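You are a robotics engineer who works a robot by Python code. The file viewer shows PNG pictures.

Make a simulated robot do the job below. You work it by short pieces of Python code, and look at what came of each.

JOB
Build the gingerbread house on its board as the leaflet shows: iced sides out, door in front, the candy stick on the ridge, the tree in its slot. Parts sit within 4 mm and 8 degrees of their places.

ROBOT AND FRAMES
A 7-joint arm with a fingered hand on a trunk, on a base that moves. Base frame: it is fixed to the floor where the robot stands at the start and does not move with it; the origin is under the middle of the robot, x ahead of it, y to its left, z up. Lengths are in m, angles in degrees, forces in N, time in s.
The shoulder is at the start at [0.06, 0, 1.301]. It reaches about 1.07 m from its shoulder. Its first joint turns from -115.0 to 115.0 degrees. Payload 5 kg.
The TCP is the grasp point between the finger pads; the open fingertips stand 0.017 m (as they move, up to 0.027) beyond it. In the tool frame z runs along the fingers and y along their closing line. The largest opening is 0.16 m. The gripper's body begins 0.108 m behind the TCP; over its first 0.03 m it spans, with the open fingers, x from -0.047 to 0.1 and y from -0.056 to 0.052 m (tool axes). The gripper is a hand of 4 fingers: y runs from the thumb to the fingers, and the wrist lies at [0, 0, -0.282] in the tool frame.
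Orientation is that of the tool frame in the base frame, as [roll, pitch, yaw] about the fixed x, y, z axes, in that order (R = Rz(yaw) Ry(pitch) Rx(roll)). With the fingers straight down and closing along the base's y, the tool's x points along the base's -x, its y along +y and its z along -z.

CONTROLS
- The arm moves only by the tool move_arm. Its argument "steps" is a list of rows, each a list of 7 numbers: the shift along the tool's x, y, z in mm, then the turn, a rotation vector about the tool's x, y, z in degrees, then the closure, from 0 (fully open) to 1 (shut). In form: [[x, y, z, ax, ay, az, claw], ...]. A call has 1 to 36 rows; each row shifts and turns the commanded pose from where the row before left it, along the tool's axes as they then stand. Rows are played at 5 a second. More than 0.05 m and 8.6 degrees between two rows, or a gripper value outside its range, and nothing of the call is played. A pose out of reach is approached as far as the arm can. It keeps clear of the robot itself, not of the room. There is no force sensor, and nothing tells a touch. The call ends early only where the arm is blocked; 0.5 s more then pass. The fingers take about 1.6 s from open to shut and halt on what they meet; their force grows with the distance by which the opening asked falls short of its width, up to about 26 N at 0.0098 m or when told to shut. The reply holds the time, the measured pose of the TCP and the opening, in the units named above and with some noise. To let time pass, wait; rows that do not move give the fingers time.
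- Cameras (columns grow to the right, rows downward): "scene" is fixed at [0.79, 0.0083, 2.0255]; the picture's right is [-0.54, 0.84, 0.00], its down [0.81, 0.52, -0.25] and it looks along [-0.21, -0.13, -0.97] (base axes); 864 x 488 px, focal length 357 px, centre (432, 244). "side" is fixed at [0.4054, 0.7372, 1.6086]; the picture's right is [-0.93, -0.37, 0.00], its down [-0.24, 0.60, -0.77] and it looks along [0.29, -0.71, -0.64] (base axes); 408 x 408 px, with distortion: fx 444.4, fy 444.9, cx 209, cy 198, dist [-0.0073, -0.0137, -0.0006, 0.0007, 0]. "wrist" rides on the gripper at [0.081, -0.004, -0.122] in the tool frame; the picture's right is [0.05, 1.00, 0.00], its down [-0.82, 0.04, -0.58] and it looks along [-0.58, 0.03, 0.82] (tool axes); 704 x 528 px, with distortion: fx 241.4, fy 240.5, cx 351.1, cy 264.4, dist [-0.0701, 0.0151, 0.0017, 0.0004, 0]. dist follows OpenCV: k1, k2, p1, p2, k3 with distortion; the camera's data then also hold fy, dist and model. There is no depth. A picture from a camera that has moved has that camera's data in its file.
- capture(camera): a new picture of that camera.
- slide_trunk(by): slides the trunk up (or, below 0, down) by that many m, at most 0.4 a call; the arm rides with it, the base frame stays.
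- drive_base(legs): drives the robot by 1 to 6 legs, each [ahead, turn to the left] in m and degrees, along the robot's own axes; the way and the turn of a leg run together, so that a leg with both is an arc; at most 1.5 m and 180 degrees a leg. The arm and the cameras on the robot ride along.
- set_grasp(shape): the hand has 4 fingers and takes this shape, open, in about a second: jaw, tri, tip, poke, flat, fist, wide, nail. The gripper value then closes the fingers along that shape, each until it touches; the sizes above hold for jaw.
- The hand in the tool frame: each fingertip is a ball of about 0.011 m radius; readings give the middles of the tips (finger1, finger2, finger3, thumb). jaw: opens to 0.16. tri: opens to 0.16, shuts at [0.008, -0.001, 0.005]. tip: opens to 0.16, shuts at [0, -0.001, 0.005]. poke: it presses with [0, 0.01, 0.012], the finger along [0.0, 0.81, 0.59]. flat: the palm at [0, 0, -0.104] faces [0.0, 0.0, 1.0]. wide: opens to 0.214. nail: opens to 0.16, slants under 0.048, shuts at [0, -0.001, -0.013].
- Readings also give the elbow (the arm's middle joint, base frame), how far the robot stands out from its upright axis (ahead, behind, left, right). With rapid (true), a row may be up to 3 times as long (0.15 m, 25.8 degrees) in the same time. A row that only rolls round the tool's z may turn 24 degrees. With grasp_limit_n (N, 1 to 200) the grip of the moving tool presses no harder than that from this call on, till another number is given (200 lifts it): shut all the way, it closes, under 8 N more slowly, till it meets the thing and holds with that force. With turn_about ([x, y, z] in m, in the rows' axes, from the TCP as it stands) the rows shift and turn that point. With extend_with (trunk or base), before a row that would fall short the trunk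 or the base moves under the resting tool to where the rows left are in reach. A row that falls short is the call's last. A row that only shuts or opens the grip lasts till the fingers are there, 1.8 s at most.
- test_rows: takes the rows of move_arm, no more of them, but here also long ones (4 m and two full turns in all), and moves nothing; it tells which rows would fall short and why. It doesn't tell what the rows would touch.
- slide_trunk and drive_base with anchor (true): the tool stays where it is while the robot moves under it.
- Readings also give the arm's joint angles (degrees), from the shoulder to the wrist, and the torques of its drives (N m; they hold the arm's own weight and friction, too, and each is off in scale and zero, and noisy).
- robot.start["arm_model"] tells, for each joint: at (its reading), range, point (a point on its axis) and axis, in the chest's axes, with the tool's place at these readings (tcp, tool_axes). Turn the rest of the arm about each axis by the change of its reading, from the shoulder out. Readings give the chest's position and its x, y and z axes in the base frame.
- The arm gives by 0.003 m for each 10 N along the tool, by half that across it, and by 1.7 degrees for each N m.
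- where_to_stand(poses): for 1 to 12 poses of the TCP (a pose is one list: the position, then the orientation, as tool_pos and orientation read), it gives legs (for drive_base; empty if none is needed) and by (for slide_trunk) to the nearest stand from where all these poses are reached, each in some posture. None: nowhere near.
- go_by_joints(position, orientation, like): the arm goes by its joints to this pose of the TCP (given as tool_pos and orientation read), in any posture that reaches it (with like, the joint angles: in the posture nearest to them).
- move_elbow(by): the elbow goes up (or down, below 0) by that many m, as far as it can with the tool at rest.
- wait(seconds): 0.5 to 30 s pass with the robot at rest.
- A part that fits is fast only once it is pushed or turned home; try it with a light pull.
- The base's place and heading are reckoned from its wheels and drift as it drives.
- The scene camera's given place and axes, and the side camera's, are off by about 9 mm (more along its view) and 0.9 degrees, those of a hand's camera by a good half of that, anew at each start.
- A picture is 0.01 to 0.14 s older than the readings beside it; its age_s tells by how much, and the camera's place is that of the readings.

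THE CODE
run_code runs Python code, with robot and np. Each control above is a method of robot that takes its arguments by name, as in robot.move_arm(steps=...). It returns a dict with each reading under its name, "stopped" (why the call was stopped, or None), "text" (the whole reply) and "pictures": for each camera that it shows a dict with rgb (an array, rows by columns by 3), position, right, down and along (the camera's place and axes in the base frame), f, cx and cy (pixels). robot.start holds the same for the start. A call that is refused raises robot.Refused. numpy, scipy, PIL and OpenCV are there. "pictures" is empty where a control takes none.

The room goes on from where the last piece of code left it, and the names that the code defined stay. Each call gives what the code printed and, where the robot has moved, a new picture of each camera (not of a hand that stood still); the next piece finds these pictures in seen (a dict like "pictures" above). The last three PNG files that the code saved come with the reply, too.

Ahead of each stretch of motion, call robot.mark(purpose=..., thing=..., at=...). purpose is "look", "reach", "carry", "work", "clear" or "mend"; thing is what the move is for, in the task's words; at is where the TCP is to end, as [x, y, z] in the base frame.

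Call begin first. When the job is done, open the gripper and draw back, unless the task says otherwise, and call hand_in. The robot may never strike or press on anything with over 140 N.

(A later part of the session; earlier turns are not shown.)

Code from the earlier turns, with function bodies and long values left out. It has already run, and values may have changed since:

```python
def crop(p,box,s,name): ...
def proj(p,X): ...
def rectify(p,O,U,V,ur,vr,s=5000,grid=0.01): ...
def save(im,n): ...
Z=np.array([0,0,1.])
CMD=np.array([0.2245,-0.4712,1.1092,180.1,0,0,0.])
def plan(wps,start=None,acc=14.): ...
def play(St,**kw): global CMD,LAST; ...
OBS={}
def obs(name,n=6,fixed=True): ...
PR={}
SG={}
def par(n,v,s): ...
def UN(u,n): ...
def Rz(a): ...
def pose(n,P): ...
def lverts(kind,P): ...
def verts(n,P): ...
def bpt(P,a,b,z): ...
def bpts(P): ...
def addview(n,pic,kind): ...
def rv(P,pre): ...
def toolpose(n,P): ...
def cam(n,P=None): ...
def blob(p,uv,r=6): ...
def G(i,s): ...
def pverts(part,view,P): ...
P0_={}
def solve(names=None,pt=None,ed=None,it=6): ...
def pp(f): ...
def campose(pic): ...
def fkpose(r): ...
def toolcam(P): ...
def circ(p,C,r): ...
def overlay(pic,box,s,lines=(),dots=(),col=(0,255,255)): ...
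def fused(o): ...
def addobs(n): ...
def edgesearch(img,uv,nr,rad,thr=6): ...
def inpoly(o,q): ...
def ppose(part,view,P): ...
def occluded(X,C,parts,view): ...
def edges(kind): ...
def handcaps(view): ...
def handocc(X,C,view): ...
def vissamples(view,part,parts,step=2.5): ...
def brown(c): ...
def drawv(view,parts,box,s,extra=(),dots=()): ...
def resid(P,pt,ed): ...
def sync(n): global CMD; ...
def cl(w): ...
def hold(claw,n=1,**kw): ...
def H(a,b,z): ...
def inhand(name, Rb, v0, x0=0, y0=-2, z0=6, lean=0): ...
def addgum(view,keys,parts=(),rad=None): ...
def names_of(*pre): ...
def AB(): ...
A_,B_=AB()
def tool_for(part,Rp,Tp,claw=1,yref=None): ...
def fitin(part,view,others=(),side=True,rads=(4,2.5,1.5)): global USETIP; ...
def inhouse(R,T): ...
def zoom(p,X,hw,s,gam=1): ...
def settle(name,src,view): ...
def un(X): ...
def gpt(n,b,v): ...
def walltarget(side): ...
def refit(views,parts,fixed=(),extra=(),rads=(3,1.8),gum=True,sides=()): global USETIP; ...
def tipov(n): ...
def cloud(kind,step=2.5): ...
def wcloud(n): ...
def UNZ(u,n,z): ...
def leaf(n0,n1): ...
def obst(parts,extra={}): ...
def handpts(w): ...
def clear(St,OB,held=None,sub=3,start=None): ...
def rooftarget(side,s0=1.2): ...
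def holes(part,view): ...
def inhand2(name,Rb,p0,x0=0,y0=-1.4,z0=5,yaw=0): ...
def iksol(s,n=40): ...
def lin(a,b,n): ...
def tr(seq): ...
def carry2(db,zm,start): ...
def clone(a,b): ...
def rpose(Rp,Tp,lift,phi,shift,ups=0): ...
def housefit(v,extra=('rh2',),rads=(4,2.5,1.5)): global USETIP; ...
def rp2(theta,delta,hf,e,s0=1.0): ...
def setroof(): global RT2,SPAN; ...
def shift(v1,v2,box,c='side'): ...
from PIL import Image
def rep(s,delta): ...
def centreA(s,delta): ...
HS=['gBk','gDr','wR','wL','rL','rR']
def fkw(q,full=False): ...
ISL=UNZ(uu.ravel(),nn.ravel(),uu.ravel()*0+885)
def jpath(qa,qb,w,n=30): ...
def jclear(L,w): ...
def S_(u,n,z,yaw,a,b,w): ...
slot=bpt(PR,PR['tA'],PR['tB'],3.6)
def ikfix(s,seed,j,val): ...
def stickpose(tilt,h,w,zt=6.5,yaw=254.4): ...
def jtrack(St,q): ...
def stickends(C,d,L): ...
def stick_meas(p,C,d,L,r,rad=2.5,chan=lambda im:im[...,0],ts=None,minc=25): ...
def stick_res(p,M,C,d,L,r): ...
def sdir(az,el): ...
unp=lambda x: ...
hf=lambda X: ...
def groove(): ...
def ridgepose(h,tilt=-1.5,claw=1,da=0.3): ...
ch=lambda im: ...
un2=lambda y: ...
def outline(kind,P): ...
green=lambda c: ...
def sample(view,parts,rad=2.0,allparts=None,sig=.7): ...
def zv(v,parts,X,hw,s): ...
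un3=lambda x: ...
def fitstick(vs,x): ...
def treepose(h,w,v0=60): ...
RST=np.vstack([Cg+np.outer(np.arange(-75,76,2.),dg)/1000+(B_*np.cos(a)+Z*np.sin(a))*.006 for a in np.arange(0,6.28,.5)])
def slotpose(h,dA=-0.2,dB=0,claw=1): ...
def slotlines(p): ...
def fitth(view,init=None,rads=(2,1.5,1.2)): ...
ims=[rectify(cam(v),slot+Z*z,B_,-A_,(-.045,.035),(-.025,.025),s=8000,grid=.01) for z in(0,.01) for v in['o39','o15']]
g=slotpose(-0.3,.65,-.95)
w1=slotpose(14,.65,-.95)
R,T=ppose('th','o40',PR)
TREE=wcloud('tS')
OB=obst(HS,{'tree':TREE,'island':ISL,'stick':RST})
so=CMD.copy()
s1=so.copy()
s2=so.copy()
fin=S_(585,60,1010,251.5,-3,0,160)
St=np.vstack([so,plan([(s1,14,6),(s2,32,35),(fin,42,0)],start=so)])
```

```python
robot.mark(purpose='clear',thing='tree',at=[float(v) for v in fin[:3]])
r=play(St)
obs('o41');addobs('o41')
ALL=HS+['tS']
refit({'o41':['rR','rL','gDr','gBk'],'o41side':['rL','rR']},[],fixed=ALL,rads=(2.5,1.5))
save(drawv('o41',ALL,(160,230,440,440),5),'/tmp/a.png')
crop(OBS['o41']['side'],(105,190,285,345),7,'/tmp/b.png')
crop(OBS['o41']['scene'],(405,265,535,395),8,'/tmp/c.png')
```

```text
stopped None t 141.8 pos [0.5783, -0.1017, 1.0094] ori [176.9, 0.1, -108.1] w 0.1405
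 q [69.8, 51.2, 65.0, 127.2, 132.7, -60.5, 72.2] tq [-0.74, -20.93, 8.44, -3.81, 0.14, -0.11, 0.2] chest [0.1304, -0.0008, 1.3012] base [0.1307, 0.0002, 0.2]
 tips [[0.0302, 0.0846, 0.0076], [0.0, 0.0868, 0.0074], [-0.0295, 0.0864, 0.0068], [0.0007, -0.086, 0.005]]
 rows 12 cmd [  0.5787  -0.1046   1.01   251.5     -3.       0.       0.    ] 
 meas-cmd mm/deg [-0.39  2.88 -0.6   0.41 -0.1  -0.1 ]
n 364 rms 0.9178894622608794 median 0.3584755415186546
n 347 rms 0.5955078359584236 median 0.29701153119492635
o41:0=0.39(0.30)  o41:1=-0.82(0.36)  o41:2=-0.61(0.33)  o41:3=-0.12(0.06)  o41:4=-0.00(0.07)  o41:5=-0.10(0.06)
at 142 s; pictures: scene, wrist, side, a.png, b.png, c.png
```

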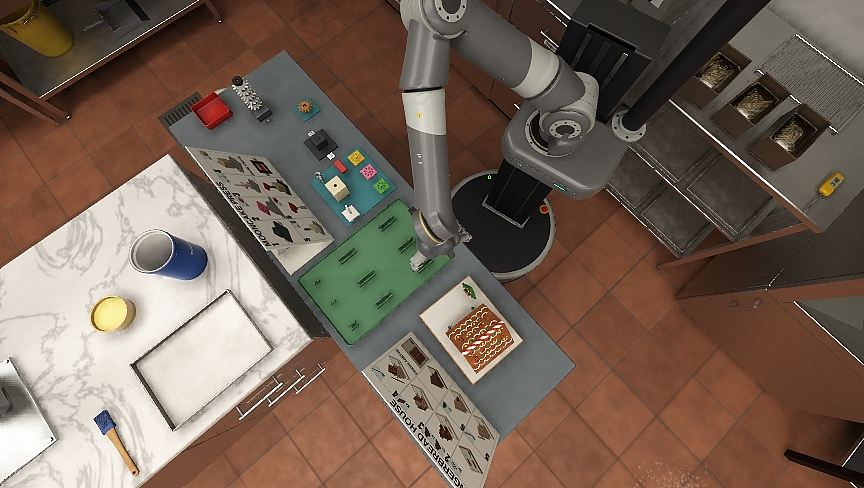

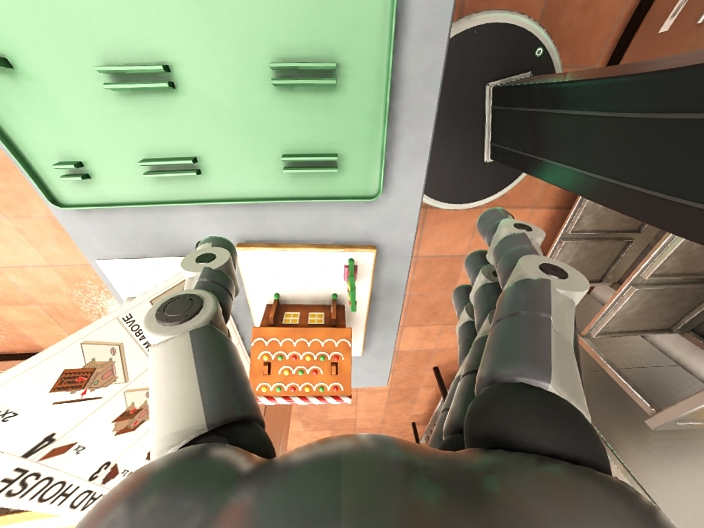

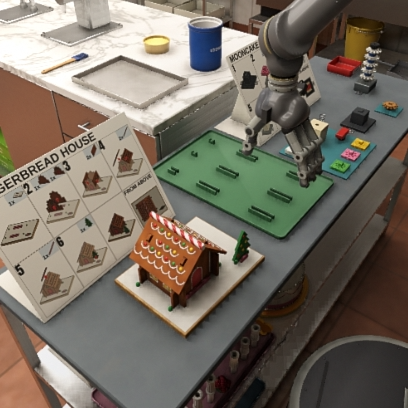

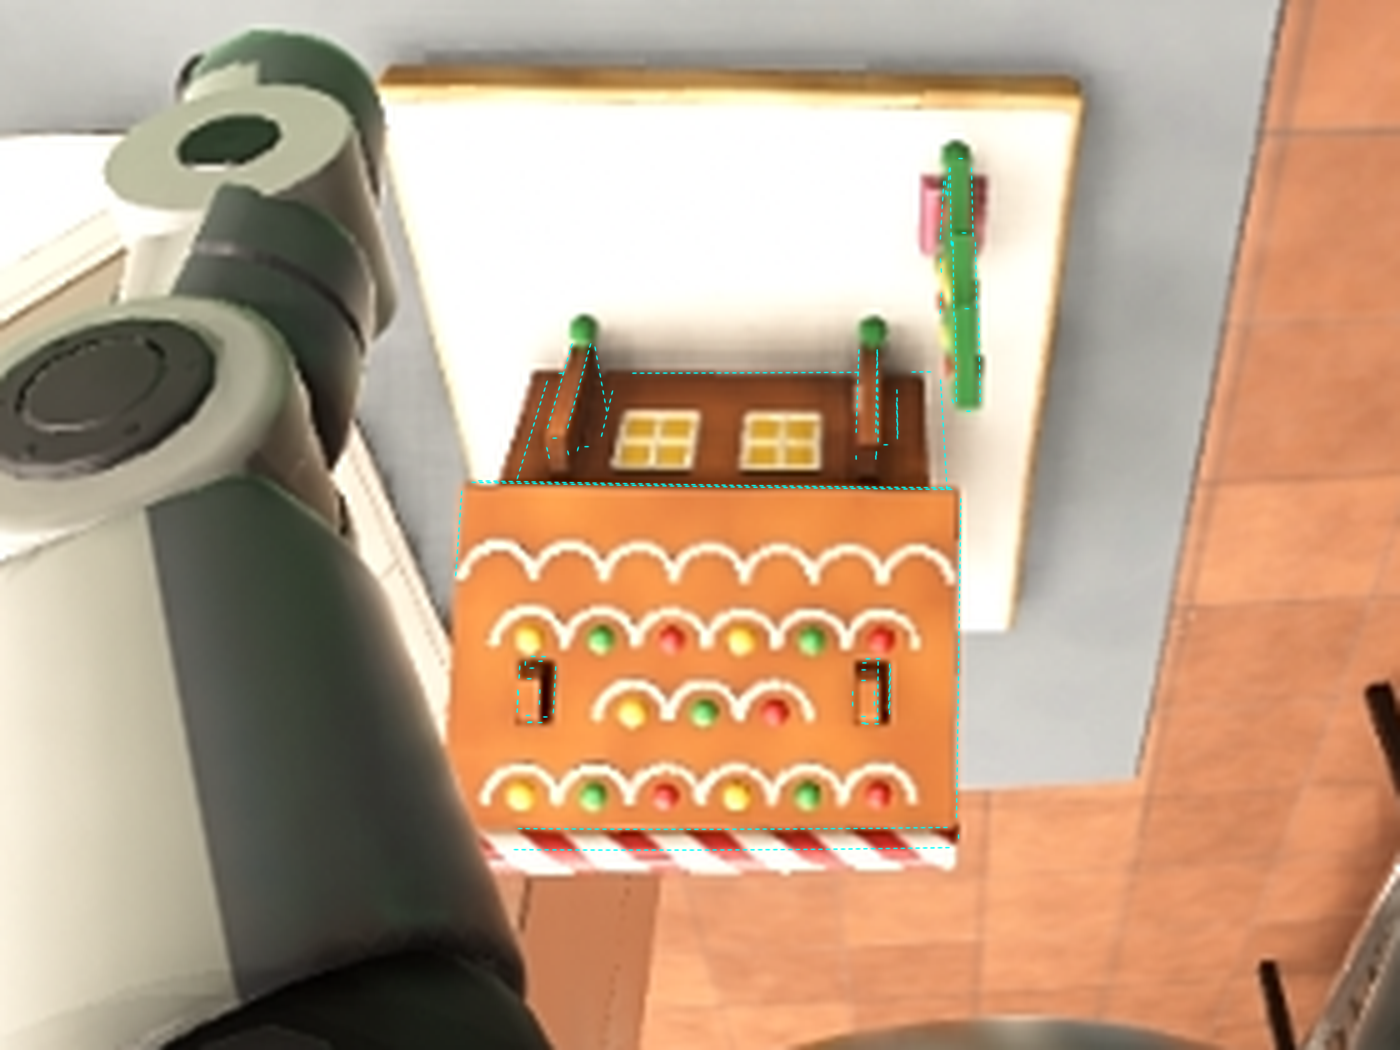

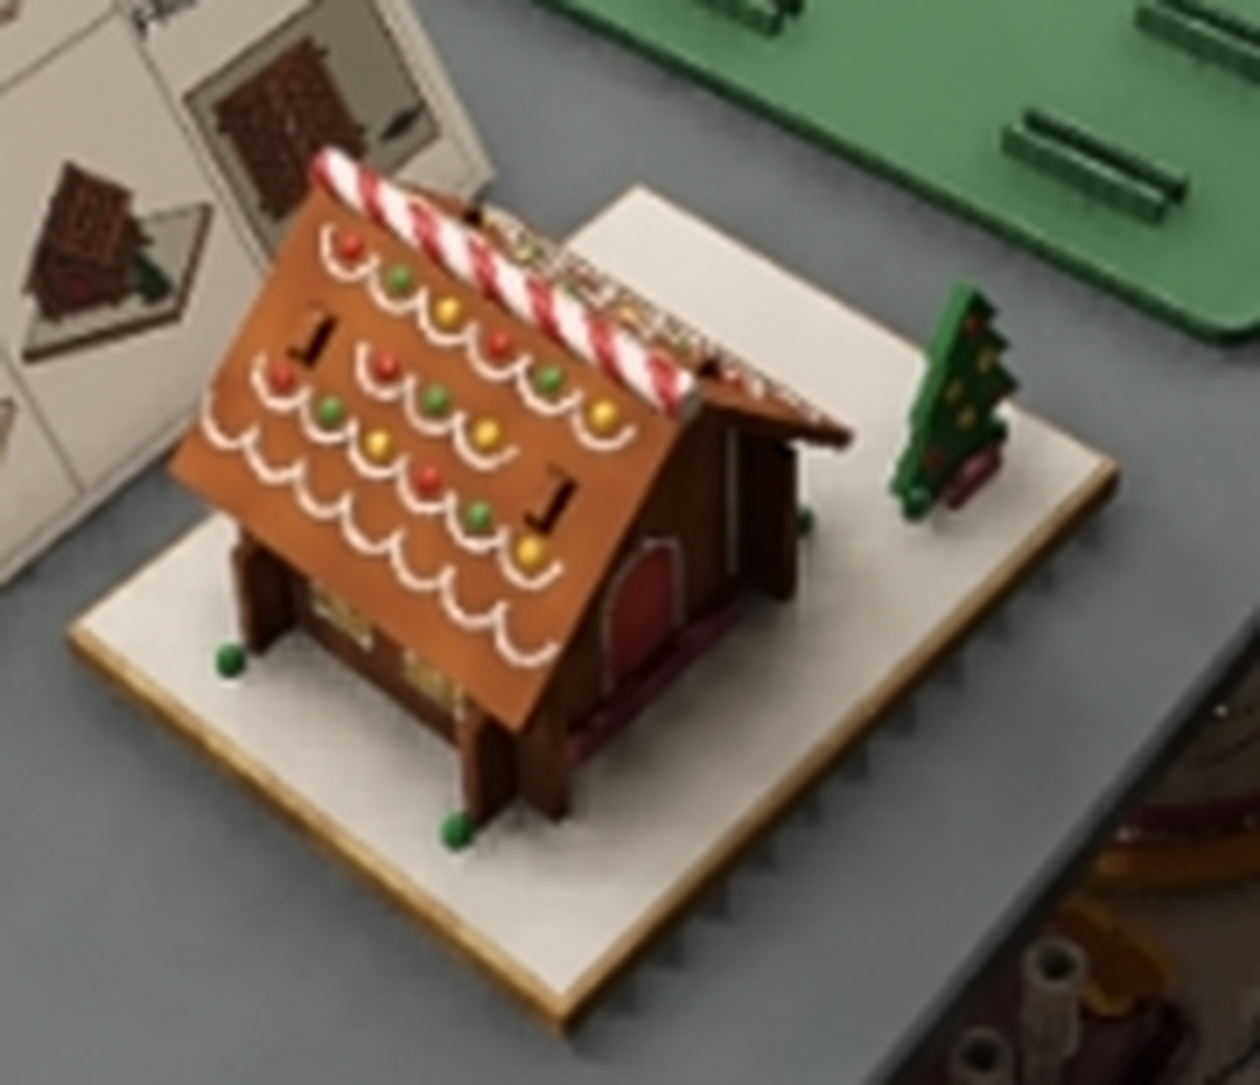

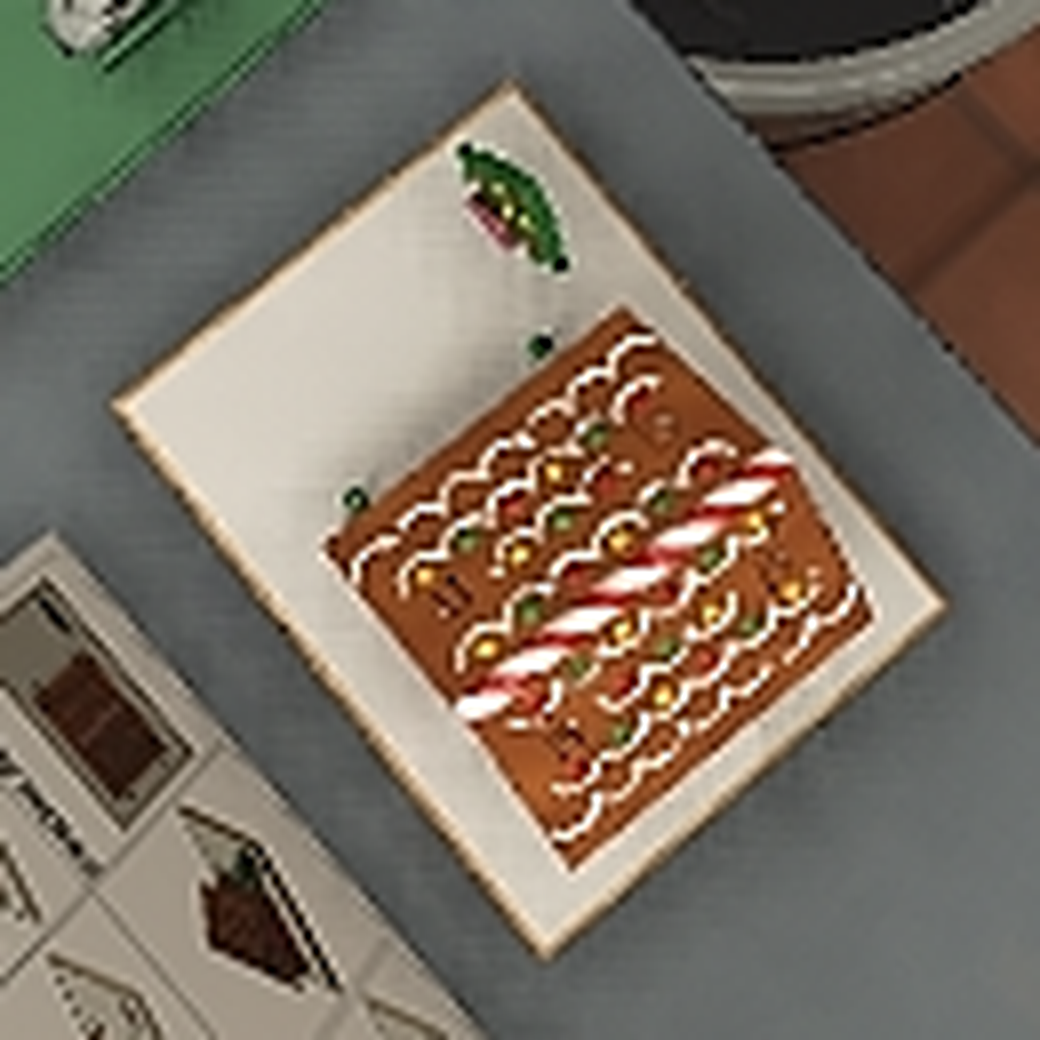

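```python
d=A_*.0048;PR['wR.x']+=d[0]*1000;PR['wR.y']+=d[1]*1000
for k in('x','y'):SG['wR.'+k]=2
refit({'o41':['rR','gDr','gBk','wR','tS'],'o40':['rR','wR'],'o36':['rL','rR'],'o31':['rL','rR','gDr','wL'],'o41side':['rL','rR','gDr','wL','tS'],'o41scene':['rL','rR','tS']},['gBk','gDr','wR','wL','rL','rR','tS'],fixed=ALL,rads=(2.5,1.5))
addgum('o41',['t2','g_farR','g_nearR']);addgum('o41side',['g_farL','g_nearL'])
C,d=groove();x=np.r_[C*1000,np.degrees(np.arctan2(d[1],d[0])),0]
x,Ms=fitstick(['o36','o41','o41side','o41scene'],x)
def stk(v):
    p=cam(v);C_,d_,L,r=un3(np.r_[C*1000,np.degrees(np.arctan2(d[1],d[0])),0]);s=np.cross(d_,C_-p['position']);s/=np.linalg.norm(s)
    return [proj(p,[C_+sg*s*r+d_*L*t for t in np.linspace(-.5,.5,9)]) for sg in(-1,1)]
save(drawv('o41',ALL,(235,235,385,415),7,extra=stk('o41')),'/tmp/a.png')
s0=robot.start['pictures']['scene']['rgb'];s1=OBS['o41']['scene']['rgb']
save(np.array(Image.fromarray(np.hstack([s0[40:470,150:600],s1[40:470,150:600]])).resize((1800,860),Image.LANCZOS)),'/tmp/b.png')
s0=robot.start['pictures']['side']['rgb'];s1=OBS['o41']['side']['rgb']
save(np.array(Image.fromarray(np.hstack([s0,s1])).resize((1632,816),Image.LANCZOS)),'/tmp/c.png')
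```

```text
n 1522 rms 0.683377825767257 median 0.313865530457363
n 1516 rms 0.5605949241701698 median 0.29850695623135787
gBk  house frame mm [51.  -1.3  3.1] yaw,lean,pitch [90.7  -0.28 -0.12]
gDr  house frame mm [-49.3   0.6   3.1] yaw,lean,pitch [-88.93  -0.74   0.03]
wR  house frame mm [  2.2 -55.3   3.2] yaw,lean,pitch [ 0.16 -0.11  0.  ]
wL  house frame mm [-0.6 55.4  3.9] yaw,lean,pitch [-179.97    0.09    0.  ]
rL  house frame mm [ 0.5 73.5 69.5] yaw,lean,pitch [178.86 -44.86  -0.17]
rR  house frame mm [ -0.7 -73.9  69.3] yaw,lean,pitch [ -0.93 -44.91   0.16]
tS  house frame mm [ -73.4 -133.2    2.9] yaw,lean,pitch [-89.09   0.67  -0.31]
o31:0=-0.72(0.22)  o31:1=-0.29(0.22)  o31:2=-0.00(0.20)  o31:3=0.04(0.06)  o31:4=0.00(0.06)  o31:5=-0.09(0.06)  o36:0=0.08(0.20)  o36:1=-0.27(0.19)  o36:2=0.20(0.30)  o36:3=-0.03(0.07)  o36:4=-0.04(0.07)  o36:5=0.01(0.06)  o40:0=-0.42(0.21)  o40:1=0.17(0.26)  o40:2=-0.20(0.25)  o40:3=-0.00(0.08)  o40:4=0.02(0.07)  o40:5=0.02(0.07)  o41:0=0.30(0.31)  o41:1=-0.53(0.36)  o41:2=-0.48(0.35)  o41:3=-0.11(0.07)  o41:4=-0.01(0.07)  o41:5=-0.09(0.06)
o41 t2 [-0.2  3.5]; o41 g_farR [-0.3 -0.2]; o41 g_nearR [-0.5 -0.3]; 
o41side g_farL [-0.   0.1]; o41side g_nearL [0.1 0.1]; 
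stick [  0.6  -0.  146.6] yaw -1.1825373552529932 pitch 0.028505408058627325 groove [  0.1  -0.3 144.9]
at 142 s; pictures: a.png, b.png, c.png
```

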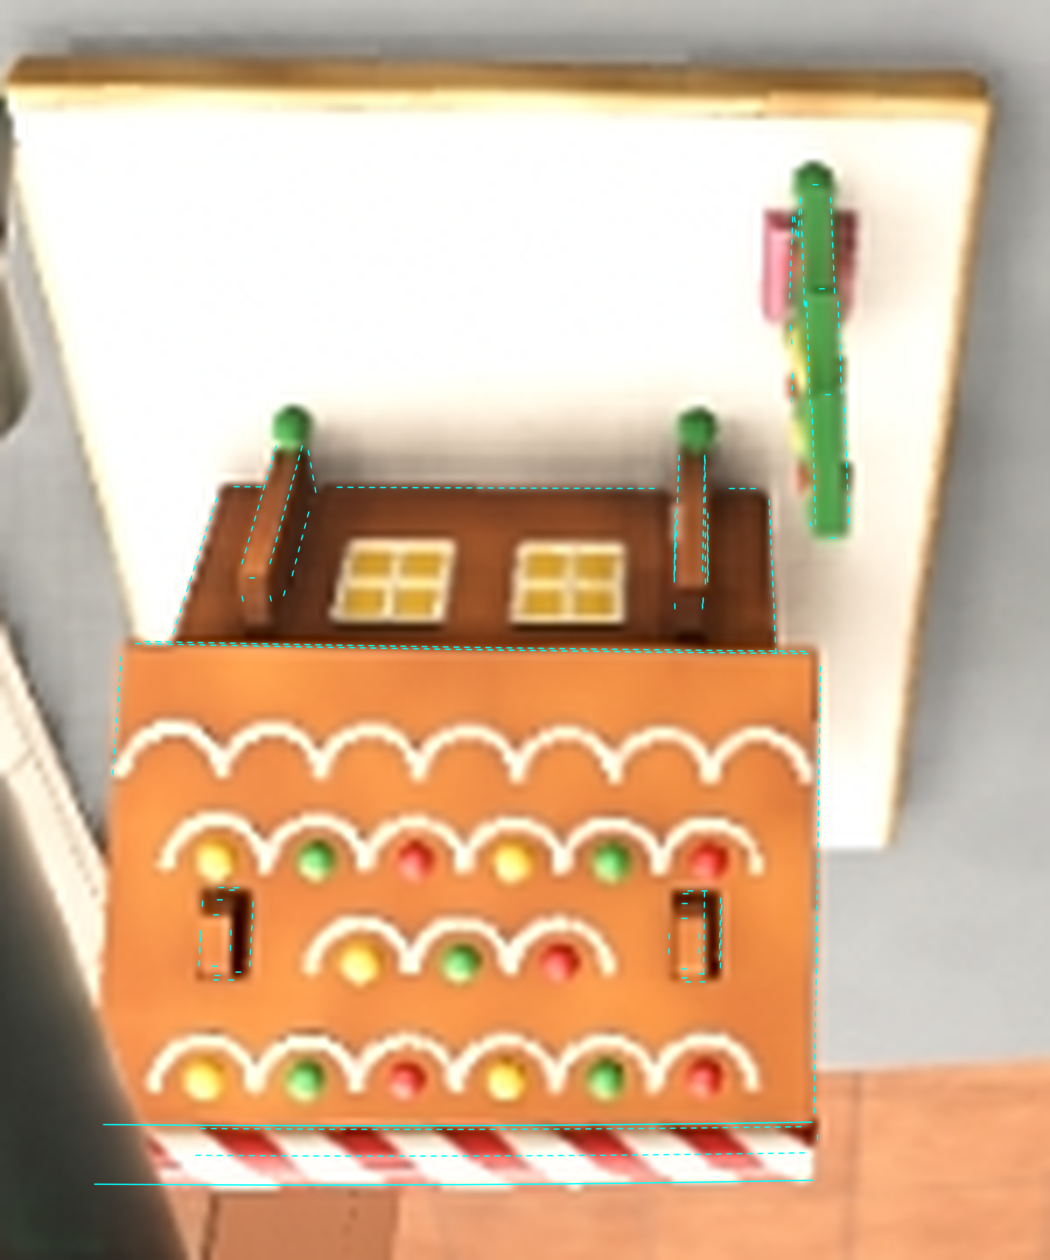

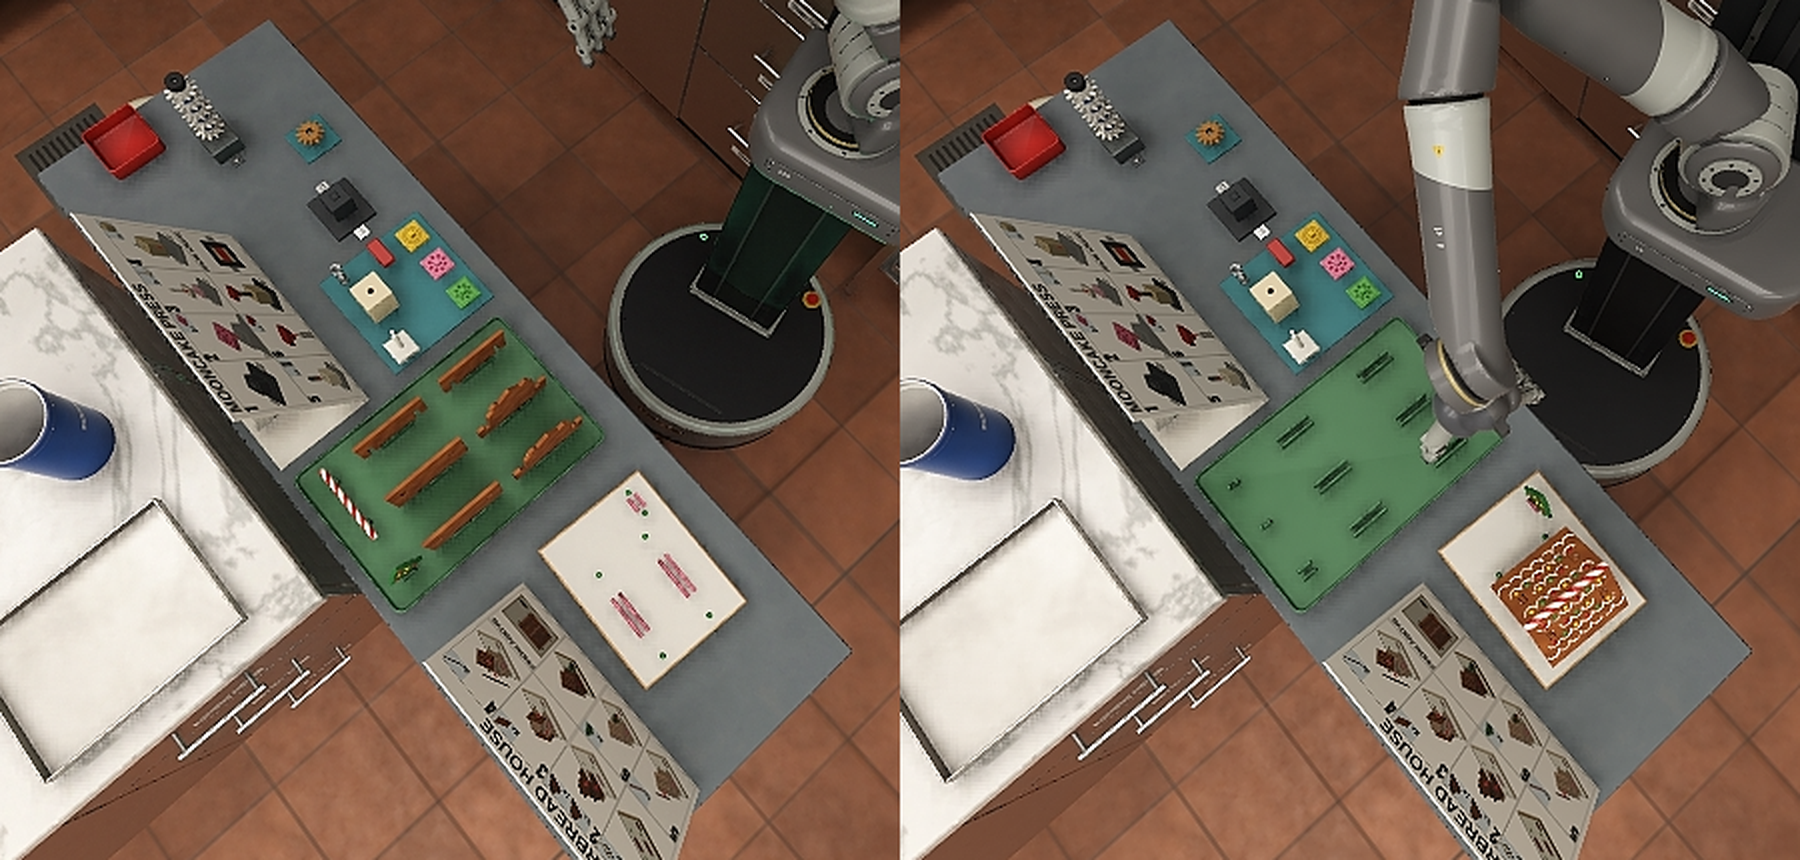

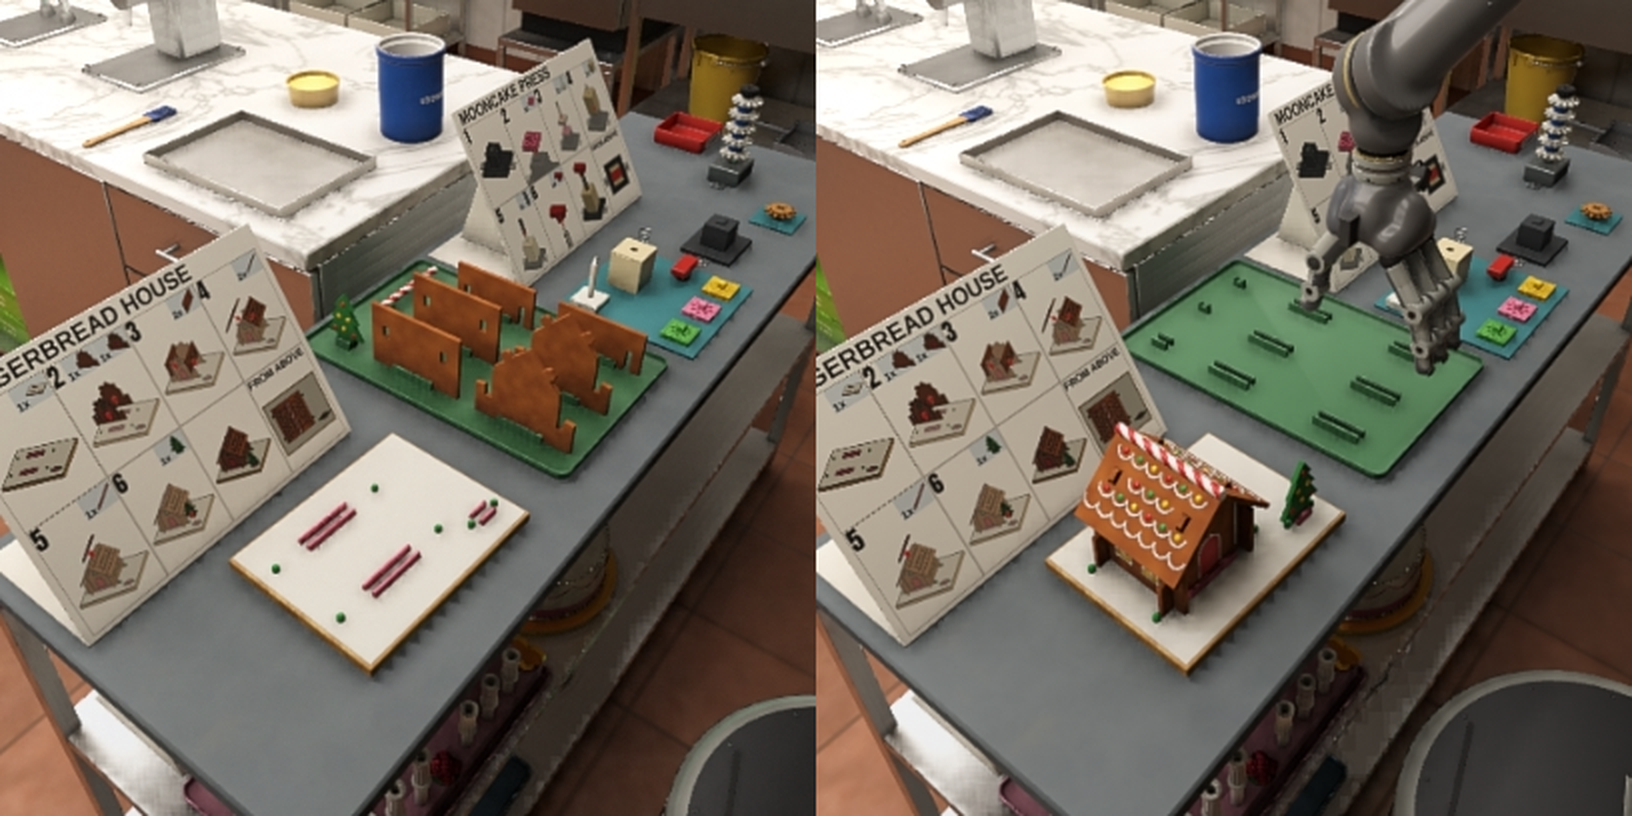

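Request:
hand_in()

```text
Handed in.
```

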